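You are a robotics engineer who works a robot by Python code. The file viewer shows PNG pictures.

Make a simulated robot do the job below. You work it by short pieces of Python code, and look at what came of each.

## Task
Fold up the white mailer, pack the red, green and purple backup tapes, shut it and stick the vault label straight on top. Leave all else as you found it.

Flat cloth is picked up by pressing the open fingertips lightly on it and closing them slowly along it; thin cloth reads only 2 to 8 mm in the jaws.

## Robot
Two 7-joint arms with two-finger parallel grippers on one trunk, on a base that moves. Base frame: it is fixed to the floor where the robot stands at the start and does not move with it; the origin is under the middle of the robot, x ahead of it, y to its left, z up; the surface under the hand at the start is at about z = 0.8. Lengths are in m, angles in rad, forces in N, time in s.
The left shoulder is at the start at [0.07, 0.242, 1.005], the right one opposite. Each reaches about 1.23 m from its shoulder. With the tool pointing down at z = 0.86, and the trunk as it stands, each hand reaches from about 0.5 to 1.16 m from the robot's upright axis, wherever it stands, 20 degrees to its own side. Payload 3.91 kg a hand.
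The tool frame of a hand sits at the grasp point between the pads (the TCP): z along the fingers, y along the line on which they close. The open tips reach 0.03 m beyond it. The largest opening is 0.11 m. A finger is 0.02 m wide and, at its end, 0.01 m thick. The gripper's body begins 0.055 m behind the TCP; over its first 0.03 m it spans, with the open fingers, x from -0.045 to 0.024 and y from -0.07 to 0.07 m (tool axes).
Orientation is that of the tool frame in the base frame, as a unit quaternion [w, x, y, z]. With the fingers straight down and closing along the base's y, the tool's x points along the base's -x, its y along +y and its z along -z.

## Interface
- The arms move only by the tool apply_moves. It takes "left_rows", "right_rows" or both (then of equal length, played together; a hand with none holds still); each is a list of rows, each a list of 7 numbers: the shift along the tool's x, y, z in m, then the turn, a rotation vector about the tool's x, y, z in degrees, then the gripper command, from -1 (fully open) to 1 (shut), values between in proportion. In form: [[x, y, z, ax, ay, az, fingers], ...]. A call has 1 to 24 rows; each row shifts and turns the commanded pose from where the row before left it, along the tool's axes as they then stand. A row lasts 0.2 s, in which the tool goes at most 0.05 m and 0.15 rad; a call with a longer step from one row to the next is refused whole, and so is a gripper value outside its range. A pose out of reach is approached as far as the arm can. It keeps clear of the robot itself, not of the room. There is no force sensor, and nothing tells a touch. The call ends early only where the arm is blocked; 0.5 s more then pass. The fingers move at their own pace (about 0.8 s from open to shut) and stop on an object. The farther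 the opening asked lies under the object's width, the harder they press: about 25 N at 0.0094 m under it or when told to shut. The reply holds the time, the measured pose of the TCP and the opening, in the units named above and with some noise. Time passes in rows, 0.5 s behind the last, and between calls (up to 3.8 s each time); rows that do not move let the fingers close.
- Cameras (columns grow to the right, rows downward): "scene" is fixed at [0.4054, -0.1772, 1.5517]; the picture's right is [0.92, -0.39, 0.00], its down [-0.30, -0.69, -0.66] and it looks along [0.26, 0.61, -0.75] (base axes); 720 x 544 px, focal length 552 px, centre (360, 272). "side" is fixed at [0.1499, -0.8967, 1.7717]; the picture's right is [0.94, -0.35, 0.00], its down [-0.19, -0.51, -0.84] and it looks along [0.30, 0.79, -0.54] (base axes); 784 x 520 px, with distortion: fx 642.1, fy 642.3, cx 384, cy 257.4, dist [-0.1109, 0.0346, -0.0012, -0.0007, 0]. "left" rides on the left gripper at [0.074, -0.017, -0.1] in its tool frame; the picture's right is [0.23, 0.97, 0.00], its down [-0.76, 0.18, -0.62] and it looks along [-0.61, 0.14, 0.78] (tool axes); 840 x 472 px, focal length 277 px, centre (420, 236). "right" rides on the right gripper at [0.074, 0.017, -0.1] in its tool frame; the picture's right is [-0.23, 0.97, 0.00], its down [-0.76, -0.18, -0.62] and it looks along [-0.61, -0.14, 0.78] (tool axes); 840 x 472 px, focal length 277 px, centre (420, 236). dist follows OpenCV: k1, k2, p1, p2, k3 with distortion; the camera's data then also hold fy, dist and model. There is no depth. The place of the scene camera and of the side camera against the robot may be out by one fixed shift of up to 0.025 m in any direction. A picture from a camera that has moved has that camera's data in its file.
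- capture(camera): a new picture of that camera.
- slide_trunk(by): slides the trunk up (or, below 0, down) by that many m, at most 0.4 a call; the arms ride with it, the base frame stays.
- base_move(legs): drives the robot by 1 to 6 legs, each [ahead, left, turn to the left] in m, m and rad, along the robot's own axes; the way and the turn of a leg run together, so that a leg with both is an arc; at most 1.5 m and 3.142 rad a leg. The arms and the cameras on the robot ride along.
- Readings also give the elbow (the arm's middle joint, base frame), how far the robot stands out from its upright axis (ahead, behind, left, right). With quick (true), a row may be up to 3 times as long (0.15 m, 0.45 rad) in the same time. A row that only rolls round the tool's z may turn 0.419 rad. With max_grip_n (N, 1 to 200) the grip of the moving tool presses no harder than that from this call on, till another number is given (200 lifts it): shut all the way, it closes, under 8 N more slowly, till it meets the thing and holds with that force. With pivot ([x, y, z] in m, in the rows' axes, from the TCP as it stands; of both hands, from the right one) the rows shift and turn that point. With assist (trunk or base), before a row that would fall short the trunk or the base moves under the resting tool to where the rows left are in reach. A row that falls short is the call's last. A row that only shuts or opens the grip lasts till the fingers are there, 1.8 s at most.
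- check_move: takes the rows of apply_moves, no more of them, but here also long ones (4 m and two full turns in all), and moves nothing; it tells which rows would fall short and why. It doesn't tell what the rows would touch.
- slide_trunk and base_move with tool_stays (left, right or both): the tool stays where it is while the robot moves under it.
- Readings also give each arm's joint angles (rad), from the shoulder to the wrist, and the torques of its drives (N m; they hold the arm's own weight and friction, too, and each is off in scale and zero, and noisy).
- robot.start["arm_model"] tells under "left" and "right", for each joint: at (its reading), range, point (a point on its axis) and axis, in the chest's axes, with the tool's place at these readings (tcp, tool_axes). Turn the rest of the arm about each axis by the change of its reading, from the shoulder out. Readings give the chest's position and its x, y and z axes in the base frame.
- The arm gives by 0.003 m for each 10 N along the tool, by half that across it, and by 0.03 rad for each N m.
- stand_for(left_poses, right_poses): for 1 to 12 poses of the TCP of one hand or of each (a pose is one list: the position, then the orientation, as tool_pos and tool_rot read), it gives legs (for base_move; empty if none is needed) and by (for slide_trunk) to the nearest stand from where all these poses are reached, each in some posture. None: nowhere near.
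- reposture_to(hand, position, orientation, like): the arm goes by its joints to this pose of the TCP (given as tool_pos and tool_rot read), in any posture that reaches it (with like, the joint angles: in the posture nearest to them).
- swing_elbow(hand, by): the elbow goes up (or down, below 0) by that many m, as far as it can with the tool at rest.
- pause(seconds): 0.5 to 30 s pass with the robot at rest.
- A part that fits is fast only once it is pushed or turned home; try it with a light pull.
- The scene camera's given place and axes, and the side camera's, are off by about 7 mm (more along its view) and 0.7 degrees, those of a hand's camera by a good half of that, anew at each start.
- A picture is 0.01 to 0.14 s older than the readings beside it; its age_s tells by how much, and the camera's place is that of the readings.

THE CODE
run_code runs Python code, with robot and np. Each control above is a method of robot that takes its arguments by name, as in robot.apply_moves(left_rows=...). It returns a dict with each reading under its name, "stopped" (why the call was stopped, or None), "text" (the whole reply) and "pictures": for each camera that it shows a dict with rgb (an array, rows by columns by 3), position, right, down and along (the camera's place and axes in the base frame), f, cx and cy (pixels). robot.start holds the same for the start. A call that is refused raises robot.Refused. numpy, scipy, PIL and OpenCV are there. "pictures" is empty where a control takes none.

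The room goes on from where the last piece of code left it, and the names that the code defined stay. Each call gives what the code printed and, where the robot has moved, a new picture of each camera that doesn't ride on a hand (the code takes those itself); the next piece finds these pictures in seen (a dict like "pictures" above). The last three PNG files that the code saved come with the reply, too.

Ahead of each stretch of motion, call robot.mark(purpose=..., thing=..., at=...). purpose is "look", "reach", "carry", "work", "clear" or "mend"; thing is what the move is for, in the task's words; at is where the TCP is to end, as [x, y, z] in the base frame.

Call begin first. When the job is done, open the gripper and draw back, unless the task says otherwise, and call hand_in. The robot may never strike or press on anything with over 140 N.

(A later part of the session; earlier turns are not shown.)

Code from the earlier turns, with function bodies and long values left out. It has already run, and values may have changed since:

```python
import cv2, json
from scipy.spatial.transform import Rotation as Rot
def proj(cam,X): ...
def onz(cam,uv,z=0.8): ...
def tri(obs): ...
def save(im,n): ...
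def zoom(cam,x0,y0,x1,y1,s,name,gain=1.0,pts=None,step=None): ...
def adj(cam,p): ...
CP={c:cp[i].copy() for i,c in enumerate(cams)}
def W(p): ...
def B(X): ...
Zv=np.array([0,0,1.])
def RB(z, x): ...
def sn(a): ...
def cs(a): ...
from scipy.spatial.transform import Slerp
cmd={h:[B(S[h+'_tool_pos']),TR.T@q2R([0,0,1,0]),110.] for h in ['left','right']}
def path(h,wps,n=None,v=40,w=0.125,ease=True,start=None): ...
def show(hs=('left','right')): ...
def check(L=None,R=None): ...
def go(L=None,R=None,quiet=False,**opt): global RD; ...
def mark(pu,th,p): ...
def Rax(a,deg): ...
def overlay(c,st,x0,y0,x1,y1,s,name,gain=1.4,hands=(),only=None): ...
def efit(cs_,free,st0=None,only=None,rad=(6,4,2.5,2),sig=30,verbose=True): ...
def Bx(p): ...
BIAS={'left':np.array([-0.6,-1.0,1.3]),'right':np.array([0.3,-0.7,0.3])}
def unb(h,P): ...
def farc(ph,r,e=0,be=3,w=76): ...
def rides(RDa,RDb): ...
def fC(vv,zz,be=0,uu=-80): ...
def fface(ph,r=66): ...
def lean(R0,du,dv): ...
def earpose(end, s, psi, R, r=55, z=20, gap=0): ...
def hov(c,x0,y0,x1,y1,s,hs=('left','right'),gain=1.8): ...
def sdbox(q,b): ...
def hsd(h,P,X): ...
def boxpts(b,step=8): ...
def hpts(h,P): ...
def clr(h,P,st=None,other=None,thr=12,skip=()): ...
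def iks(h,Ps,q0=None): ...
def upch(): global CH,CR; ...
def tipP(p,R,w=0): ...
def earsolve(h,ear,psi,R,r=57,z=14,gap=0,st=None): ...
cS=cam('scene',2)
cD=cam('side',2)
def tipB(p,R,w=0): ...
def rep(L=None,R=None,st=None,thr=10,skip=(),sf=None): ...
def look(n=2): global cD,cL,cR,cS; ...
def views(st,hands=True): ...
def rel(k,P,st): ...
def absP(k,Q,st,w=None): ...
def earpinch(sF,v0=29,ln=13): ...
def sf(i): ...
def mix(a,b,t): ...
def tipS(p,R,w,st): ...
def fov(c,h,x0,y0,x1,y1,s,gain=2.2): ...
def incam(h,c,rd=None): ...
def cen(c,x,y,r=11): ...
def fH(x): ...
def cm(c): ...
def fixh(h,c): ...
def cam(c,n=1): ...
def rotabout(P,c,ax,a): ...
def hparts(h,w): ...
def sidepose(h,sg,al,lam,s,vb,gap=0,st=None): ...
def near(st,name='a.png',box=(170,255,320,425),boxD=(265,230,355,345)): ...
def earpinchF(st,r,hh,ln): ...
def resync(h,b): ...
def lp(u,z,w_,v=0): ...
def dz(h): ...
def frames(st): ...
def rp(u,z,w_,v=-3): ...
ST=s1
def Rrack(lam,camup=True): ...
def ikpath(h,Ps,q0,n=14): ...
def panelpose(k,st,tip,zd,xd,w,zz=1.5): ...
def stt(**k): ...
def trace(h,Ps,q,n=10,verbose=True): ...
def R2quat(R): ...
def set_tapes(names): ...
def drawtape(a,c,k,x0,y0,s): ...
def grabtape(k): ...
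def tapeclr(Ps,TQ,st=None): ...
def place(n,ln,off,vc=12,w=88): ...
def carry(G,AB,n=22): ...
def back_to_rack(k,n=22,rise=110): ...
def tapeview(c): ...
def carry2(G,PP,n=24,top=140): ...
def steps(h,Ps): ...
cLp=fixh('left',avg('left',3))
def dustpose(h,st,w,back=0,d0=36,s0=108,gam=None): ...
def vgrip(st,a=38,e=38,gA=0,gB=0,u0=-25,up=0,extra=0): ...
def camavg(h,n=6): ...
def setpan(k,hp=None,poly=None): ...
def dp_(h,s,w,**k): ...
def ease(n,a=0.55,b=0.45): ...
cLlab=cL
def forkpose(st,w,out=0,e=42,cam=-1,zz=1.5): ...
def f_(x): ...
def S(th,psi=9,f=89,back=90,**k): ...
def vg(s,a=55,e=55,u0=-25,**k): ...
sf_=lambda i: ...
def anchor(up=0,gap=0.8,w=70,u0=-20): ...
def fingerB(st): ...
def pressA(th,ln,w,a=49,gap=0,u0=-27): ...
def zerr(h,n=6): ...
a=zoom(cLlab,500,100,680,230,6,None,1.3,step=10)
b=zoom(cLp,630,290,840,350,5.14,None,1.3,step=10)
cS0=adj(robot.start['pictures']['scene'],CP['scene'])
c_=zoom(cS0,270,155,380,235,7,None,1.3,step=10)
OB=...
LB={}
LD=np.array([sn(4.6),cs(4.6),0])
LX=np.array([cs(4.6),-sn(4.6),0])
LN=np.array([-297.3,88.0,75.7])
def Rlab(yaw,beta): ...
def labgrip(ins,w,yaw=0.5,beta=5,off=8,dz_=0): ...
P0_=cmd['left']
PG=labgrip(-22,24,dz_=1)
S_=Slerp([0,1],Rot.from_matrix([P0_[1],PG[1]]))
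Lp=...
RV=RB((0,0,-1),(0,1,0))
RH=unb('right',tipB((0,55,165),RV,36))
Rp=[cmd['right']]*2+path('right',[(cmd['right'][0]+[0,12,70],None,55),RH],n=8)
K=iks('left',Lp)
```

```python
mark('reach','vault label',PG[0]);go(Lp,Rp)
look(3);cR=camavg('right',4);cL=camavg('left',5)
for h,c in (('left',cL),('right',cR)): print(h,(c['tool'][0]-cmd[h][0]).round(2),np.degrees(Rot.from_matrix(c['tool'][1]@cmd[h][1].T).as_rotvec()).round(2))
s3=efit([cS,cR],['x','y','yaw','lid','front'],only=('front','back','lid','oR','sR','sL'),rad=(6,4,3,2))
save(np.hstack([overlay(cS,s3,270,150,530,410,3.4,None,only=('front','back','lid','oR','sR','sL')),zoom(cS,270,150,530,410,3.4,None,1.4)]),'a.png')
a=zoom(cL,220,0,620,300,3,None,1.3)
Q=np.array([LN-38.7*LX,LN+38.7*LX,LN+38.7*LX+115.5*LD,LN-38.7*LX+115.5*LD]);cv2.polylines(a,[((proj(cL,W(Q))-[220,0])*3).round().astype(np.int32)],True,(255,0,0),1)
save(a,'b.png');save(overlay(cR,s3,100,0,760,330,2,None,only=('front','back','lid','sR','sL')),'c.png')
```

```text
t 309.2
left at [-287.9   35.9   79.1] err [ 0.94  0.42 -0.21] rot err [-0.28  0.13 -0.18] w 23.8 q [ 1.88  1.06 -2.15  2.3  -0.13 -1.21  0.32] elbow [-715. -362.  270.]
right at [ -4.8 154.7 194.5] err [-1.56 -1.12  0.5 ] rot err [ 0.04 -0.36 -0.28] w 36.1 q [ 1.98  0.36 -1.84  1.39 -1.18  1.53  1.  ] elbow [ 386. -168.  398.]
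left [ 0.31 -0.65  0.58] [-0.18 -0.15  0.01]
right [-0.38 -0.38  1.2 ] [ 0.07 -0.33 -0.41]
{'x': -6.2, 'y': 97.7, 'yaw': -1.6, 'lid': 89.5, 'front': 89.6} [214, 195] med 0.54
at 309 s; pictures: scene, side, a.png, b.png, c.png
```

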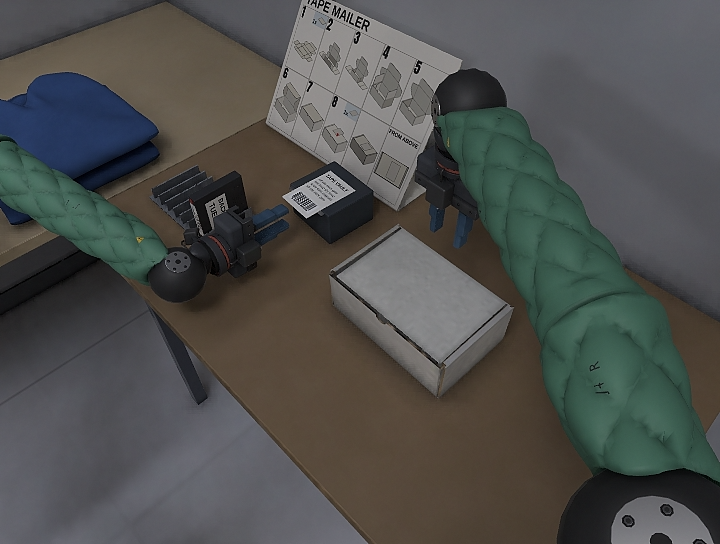

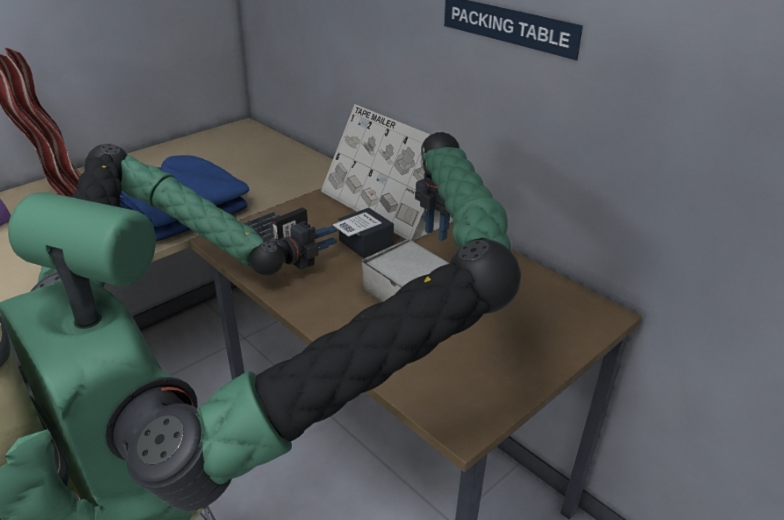

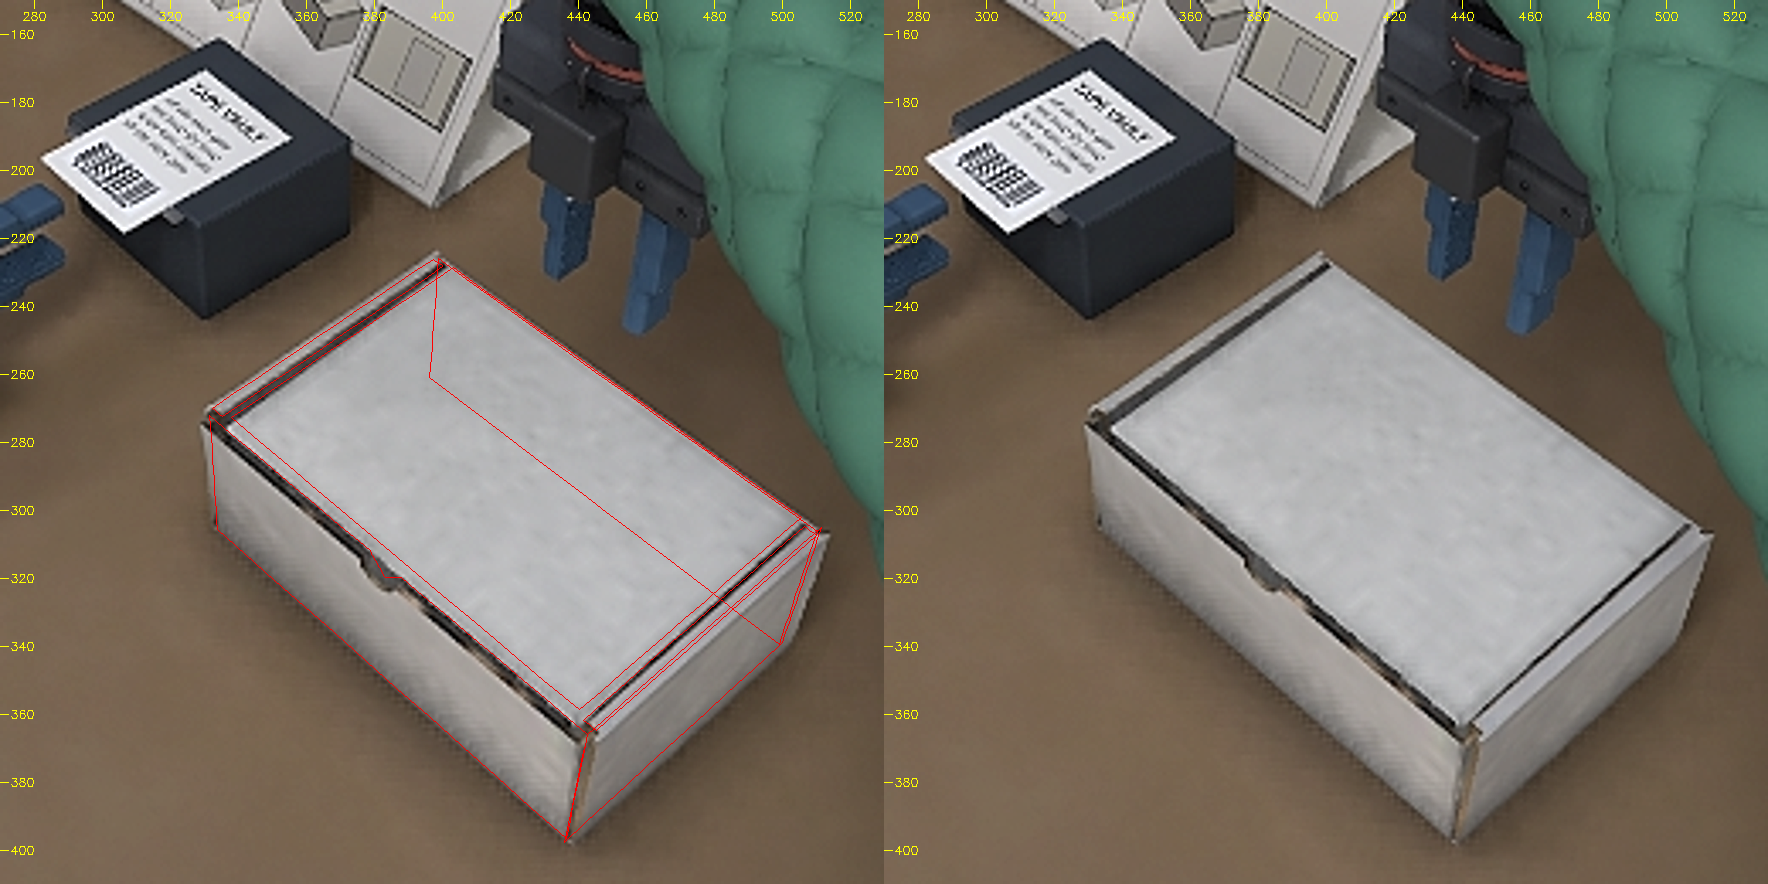

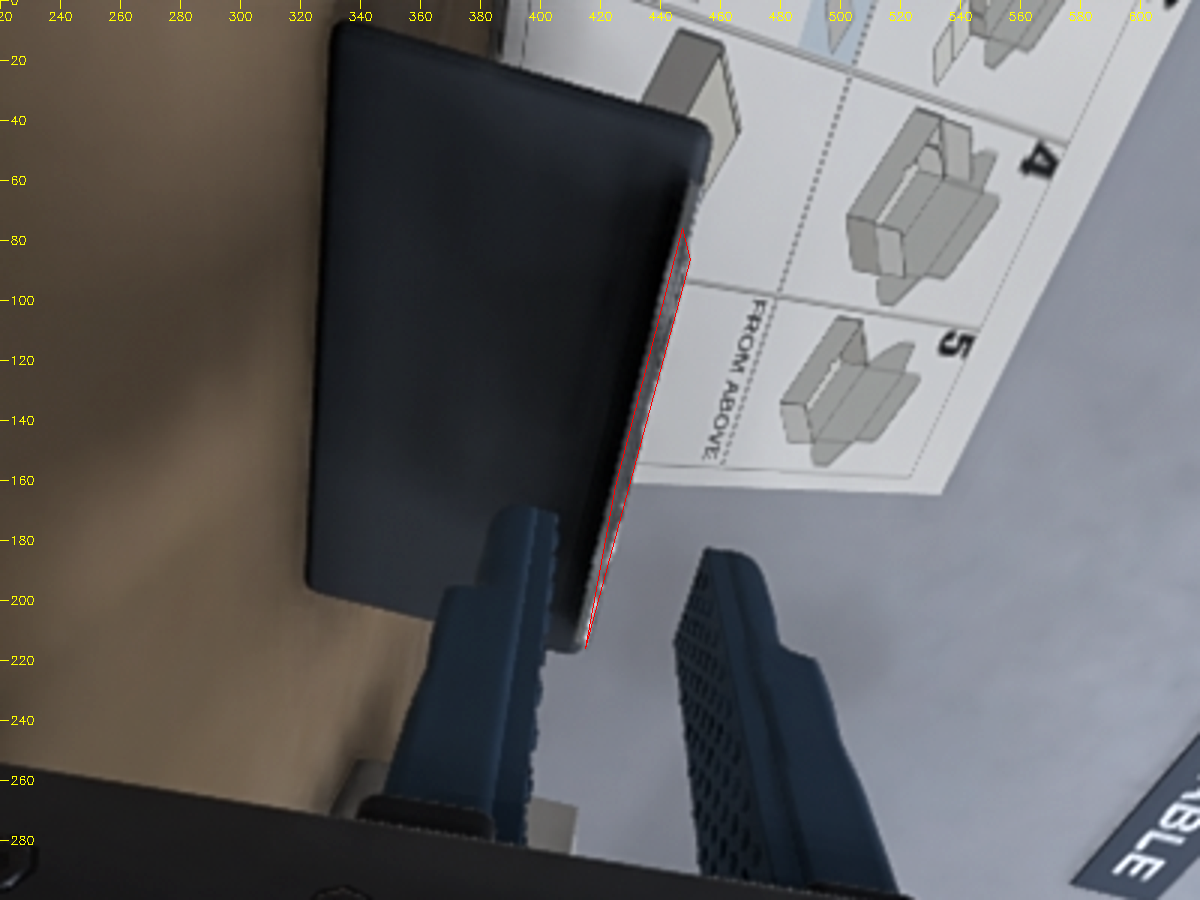

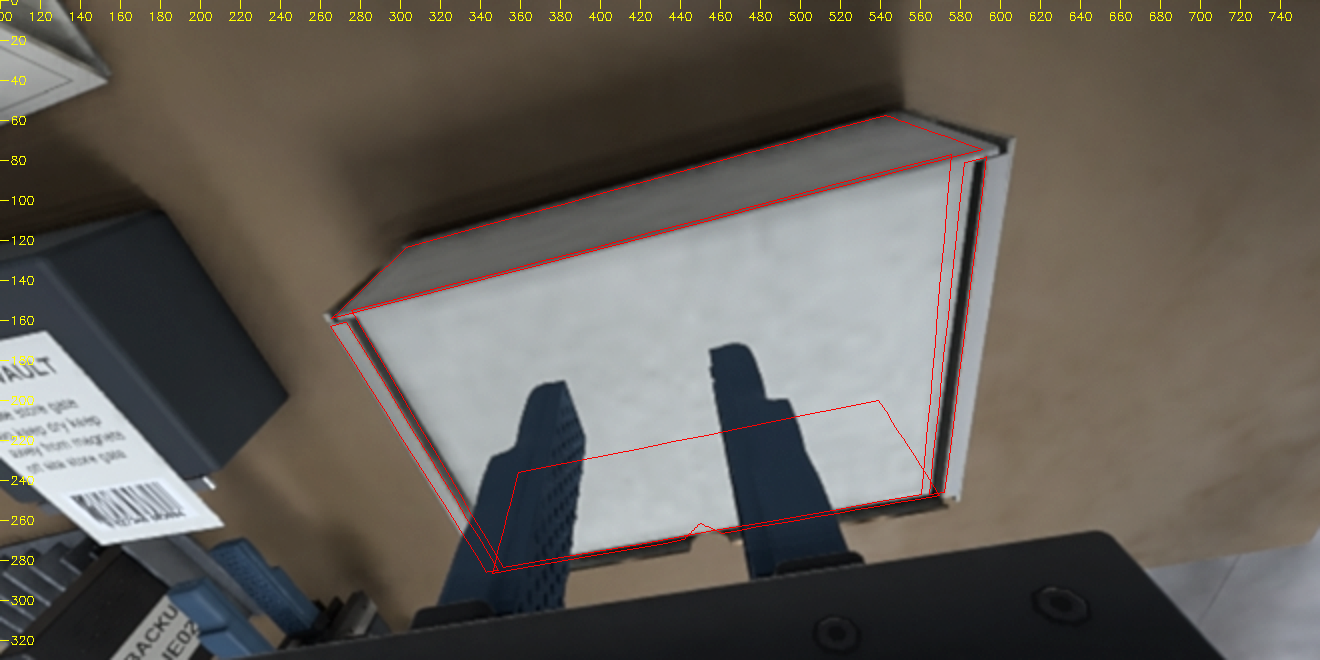

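```python
ST.update(x=-5,y=98,yaw=-1.6)
BIAS['left']=np.array([0.3,-0.5,0.4])
GL=unb('left',labgrip(18.5,16,beta=4,dz_=-0.1))
Lp=path('left',[GL],n=3)+[[GL[0],GL[1],0]]
mark('reach','vault label',GL[0]);go(Lp,quiet=True);show(('left',))
cS1=cS
look(3);cR=camavg('right',3);cL=camavg('left',4);print((cL['tool'][0]-cmd['left'][0]).round(2))
save(np.hstack([zoom(cS1,250,150,390,260,6,None,1.3),zoom(cS,250,150,390,260,6,None,1.3)]),'a.png')
save(np.hstack([zoom(cL,340,0,540,280,3,None,1.4),zoom(cR,40,100,280,324,3.75,None,1.3)]),'b.png')
```

```text
left at [-289.4   77.5   78.1] err [0.1  1.05 0.81] rot err [ 0.45  0.04 -0.06] w 0.5 q [ 1.85  1.01 -2.14  2.2  -0.17 -1.18  0.35] elbow [-702. -343.  272.]
[0.35 0.11 2.45]
at 311 s; pictures: scene, side, a.png, b.png
```

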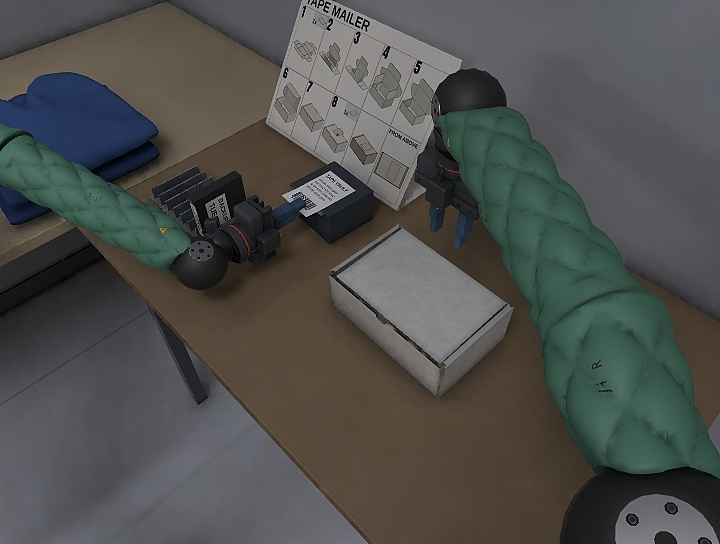

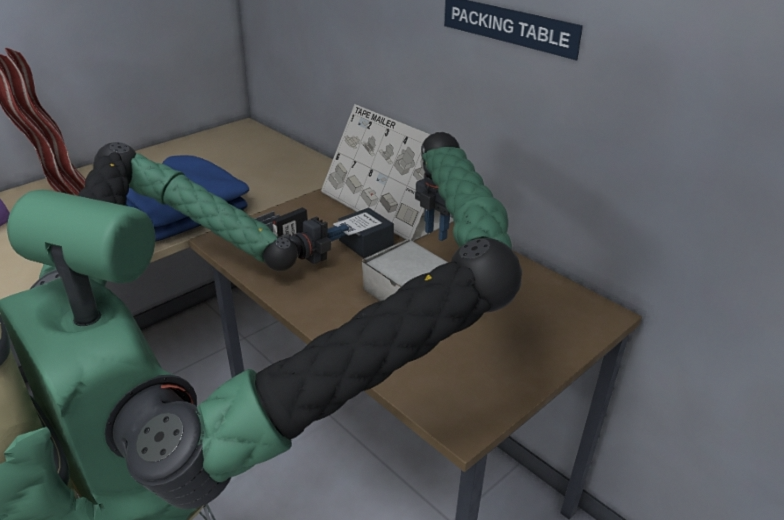

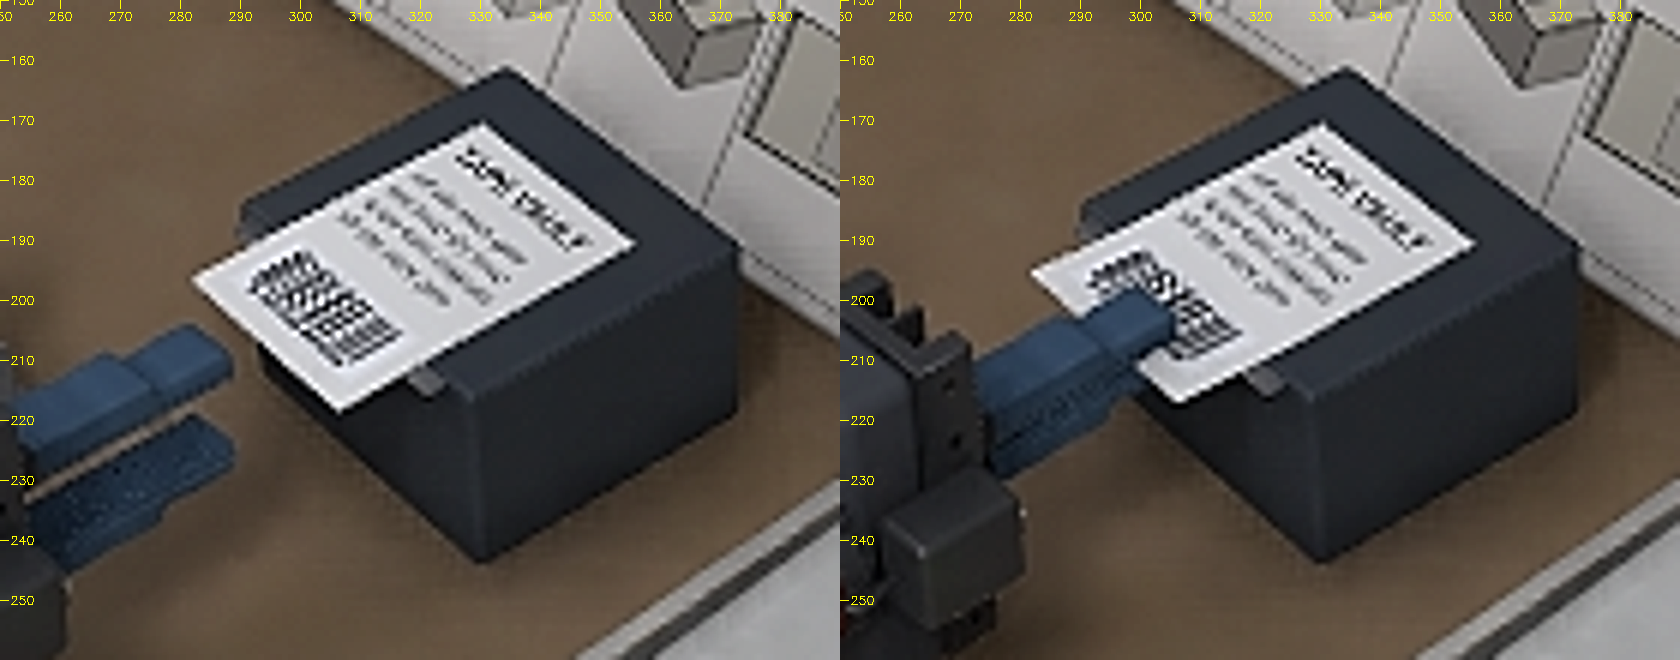

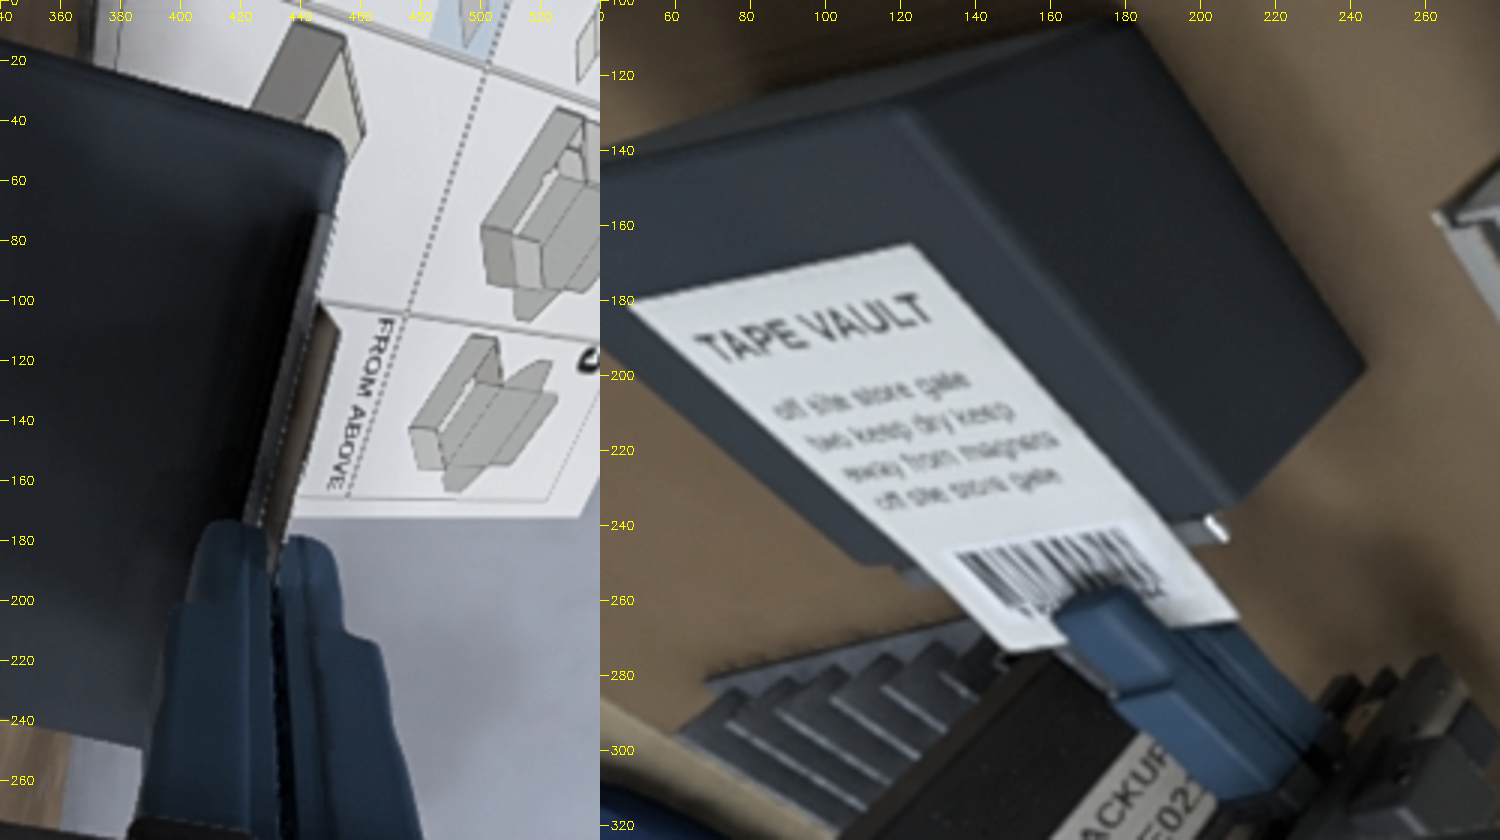

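```python
FAR=LN+115.5*LD
P0_=cmd['left']
def peel(a,slack=0):
    P_=rotabout(P0_,FAR,LX,-a);P_[0]=P_[0]+slack*LD;return P_
def peel2(a,b,slack=0):
    tip0=P0_[0]+30*P0_[1][:,2];tip=FAR+Rax(LX,-a)@(tip0-FAR)+slack*LD
    return tipP(tip,Rax(LX,-b)@P0_[1],0)
Lp=[peel2(a_,b_,s_) for a_,b_,s_ in ((2,2,0.1),(6,6,0.4),(11,10,0.7),(16,14,1.0),(19,16,1.2))]
print([(P_[0]+30*P_[1][:,2]).round(1).tolist() for P_ in Lp]);rep(Lp,thr=15,skip=('label',))
mark('work','vault label',Lp[-1][0]);go(Lp,quiet=True);show(('left',))
look(3);cR=camavg('right',3);cL=camavg('left',3);print((cL['tool'][0]-cmd['left'][0]).round(2))
save(np.hstack([zoom(cS,250,140,390,260,6,None,1.3),zoom(cD,300,190,405,280,8,None,1.3)]),'a.png')
save(np.hstack([zoom(cL,300,0,540,280,3,None,1.4),zoom(cR,20,100,280,324,3.75,None,1.3)]),'b.png')
```

```text
[[-289.8, 106.5, 78.6], [-289.7, 107.2, 85.3], [-289.6, 108.7, 93.6], [-289.4, 110.9, 101.8], [-289.3, 112.6, 106.7]]
0 L [-290.  106.   79.] w0 ['disp/tip- 11.7']
1 L [-290.  107.   85.] w0 ['disp/tip- 12.2']
2 L [-290.  109.   94.] w0 ['disp/tip- 14.1']
3 L [-289.  111.  102.] w0 []
4 L [-289.  113.  107.] w0 []
left at [-288.8   84.4  116. ] err [ 0.12 -0.02 -0.9 ] rot err [-0.01 -0.35 -0.38] w 0.5 q [ 2.03  1.   -2.15  2.19  0.33 -1.06  0.12] elbow [-697. -355.  329.]
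[ 0.21 -1.36 -1.34]
at 312 s; pictures: scene, side, a.png, b.png
```

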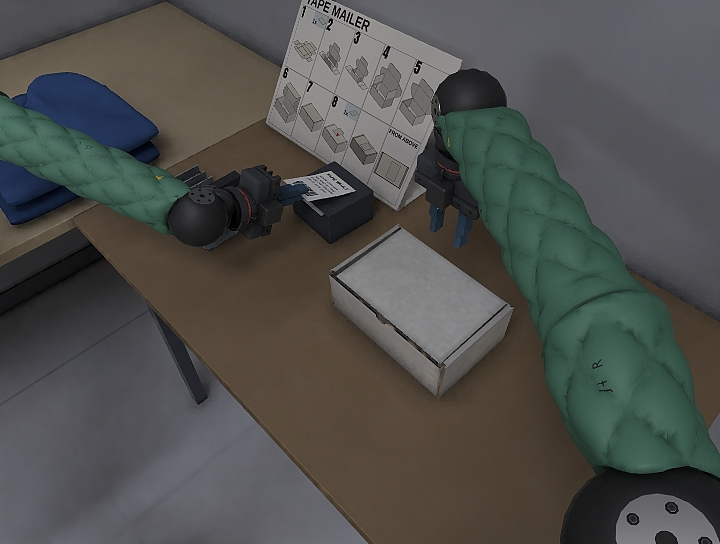

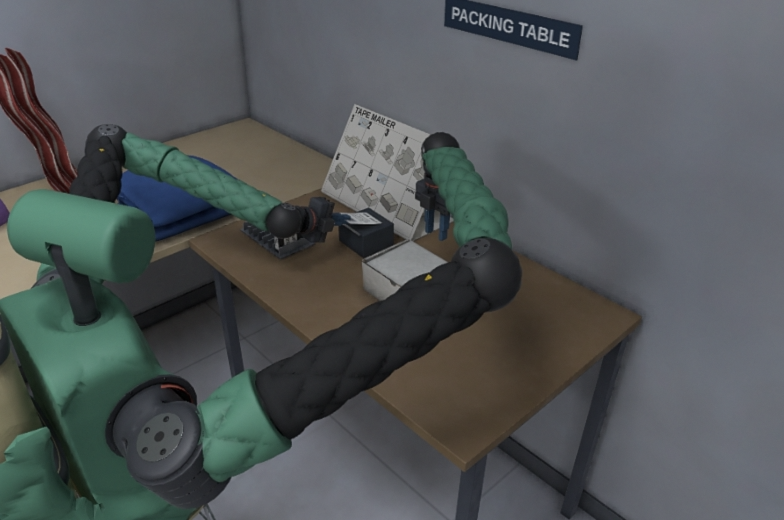

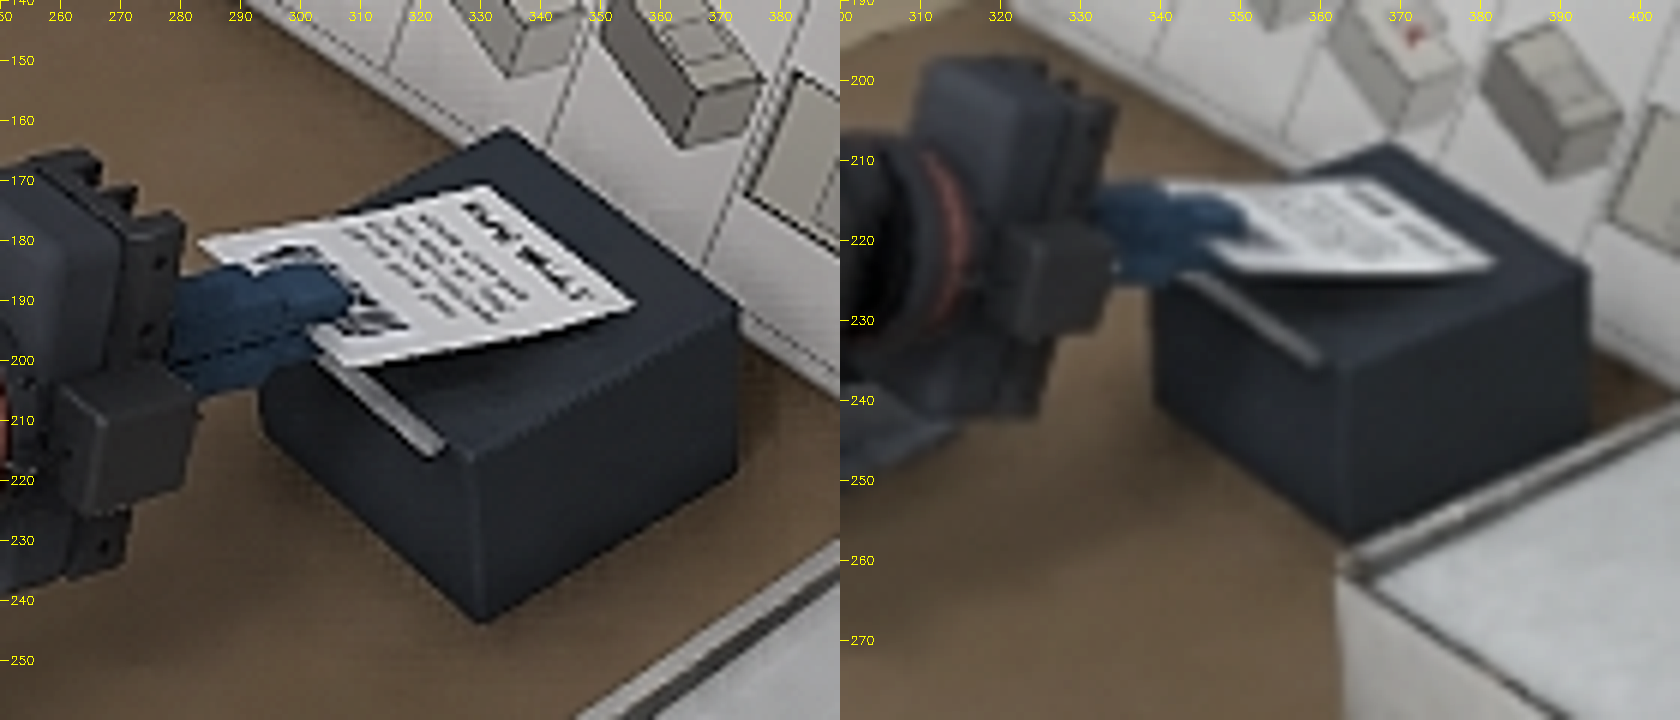

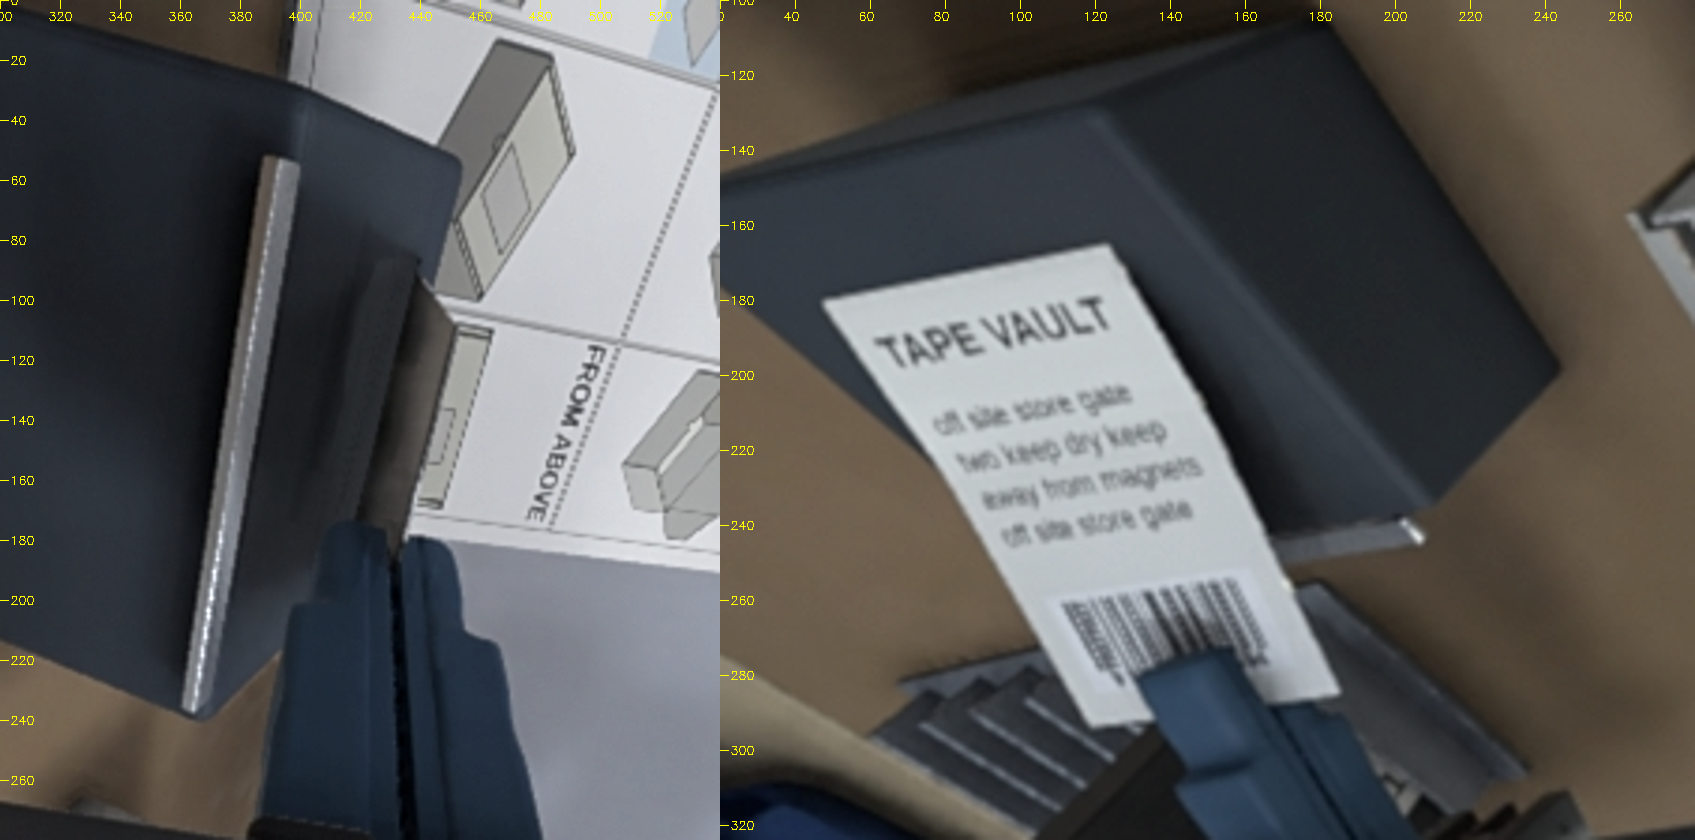

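```python
P1_=cmd['left'];t1=P1_[0]+30*P1_[1][:,2]
YP=0.5+4.6-1.6
Lp=path('left',[tipP(t1+[0,3,16],P1_[1],0),tipP(t1+[8,-2,45],Rlab(1,16),0),tipP((-225,85,172),Rlab(2,10),0)],n=6)
rep(Lp,thr=15,skip=('label',))
mark('carry','vault label',Lp[-1][0]);go(Lp,quiet=True);show(('left',))
look(3);cR=camavg('right',3);cL=camavg('left',3);print((cL['tool'][0]-cmd['left'][0]).round(2))
save(np.hstack([zoom(cS,270,120,430,260,5.2,None,1.3),zoom(cD,310,175,430,280,6.94,None,1.3)]),'a.png')
save(np.hstack([zoom(cL,280,0,540,280,3,None,1.4),zoom(cR,0,120,320,400,3,None,1.3)]),'b.png')
```

```text
0 L [-289.  115.  119.] w0 []
1 L [-286.  113.  143.] w0 []
2 L [-276.  108.  157.] w0 []
3 L [-260.  100.  166.] w0 []
4 L [-237.   90.  171.] w0 []
5 L [-225.   85.  172.] w0 []
left at [-223.3   55.9  176.1] err [ 0.71  0.39 -1.11] rot err [-0.01  0.02  0.04] w 0.5 q [ 2.03  0.91 -2.08  2.27  0.22 -1.27  0.24] elbow [-663. -320.  351.]
[ 0.47  0.3  -1.08]
at 314 s; pictures: scene, side, a.png, b.png
```

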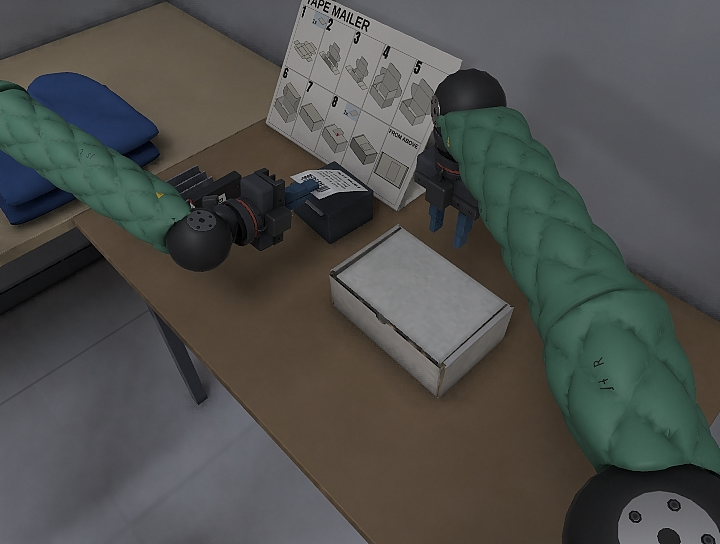

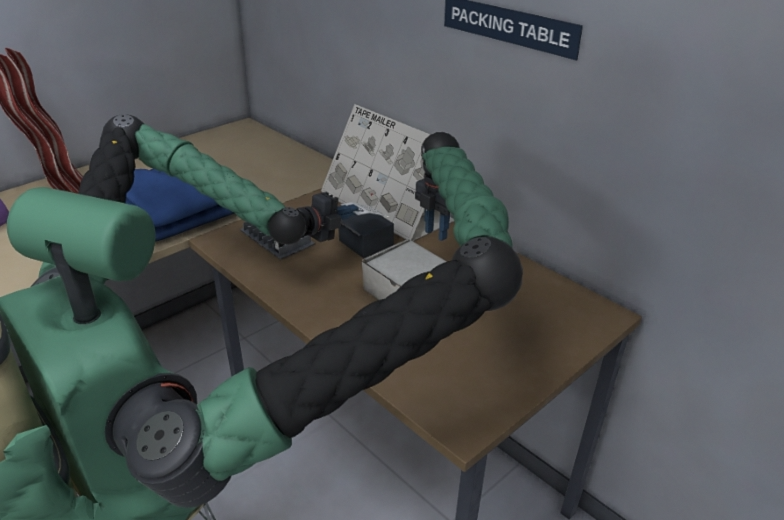

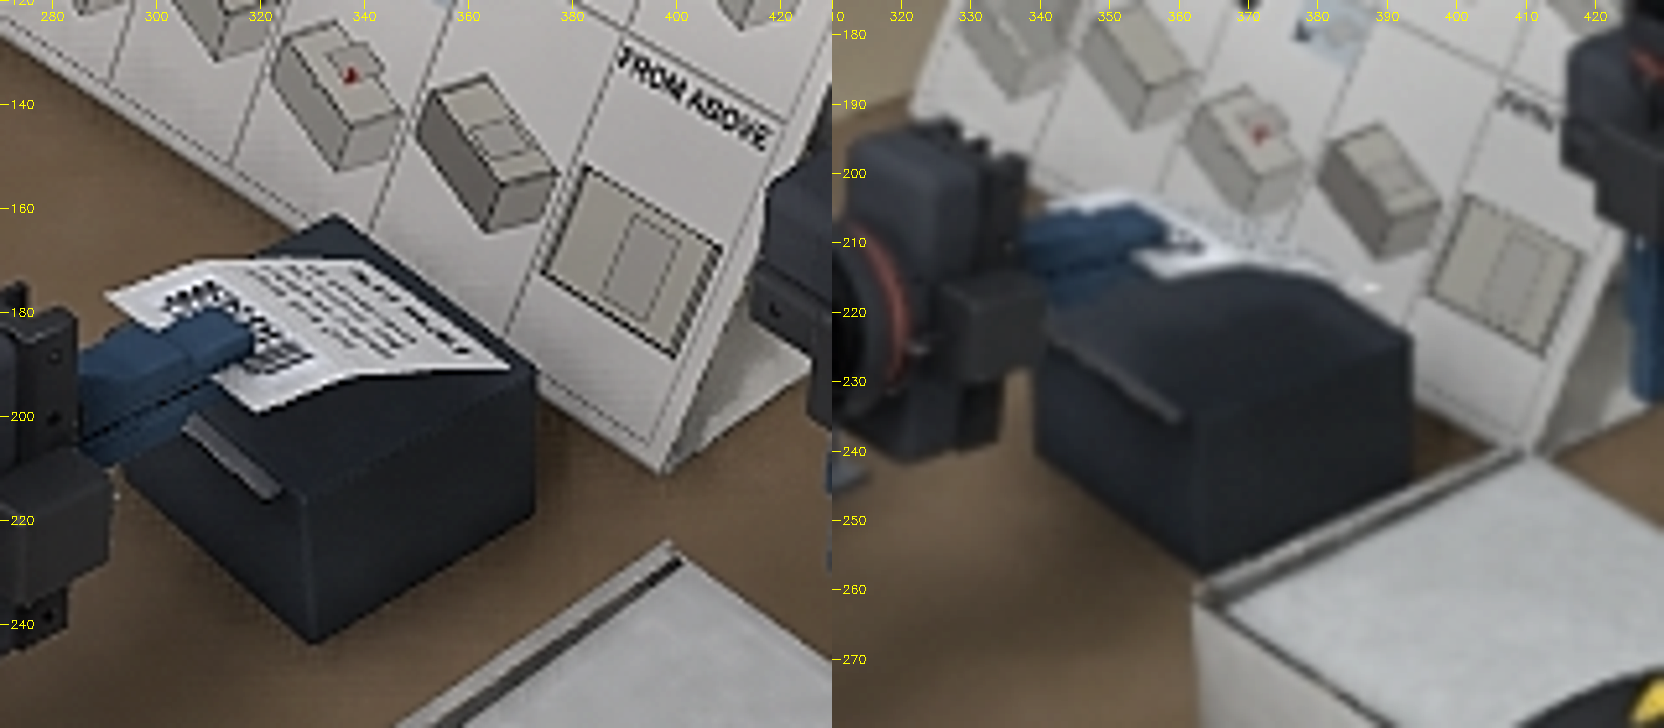

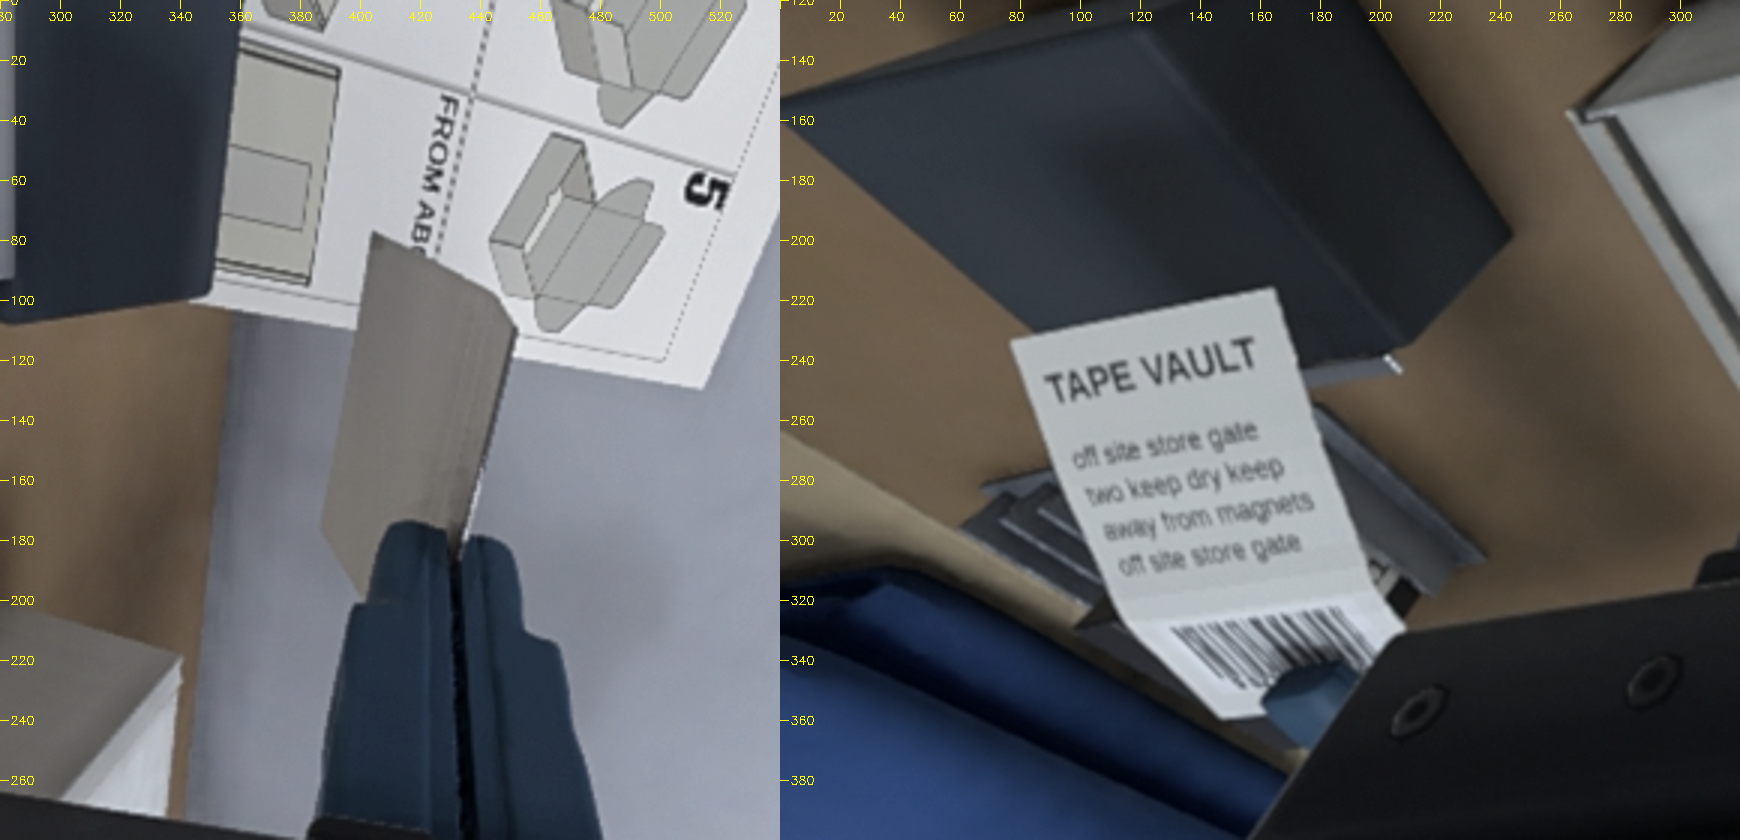

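```python
cSa=cam('scene',8);cLa=camavg('left',6)
save(np.hstack([zoom(cSa,365,140,420,200,14,None,1.4,step=5),zoom(cLa,345,5,405,105,8.4,None,1.2,step=10)]),'a.png')
save(np.hstack([zoom(cSa,345,128,385,170,20,None,1.4,step=5),zoom(cSa,315,118,355,160,20,None,1.4,step=5)]),'b.png')
```

```text
at 314 s; pictures: a.png, b.png
```

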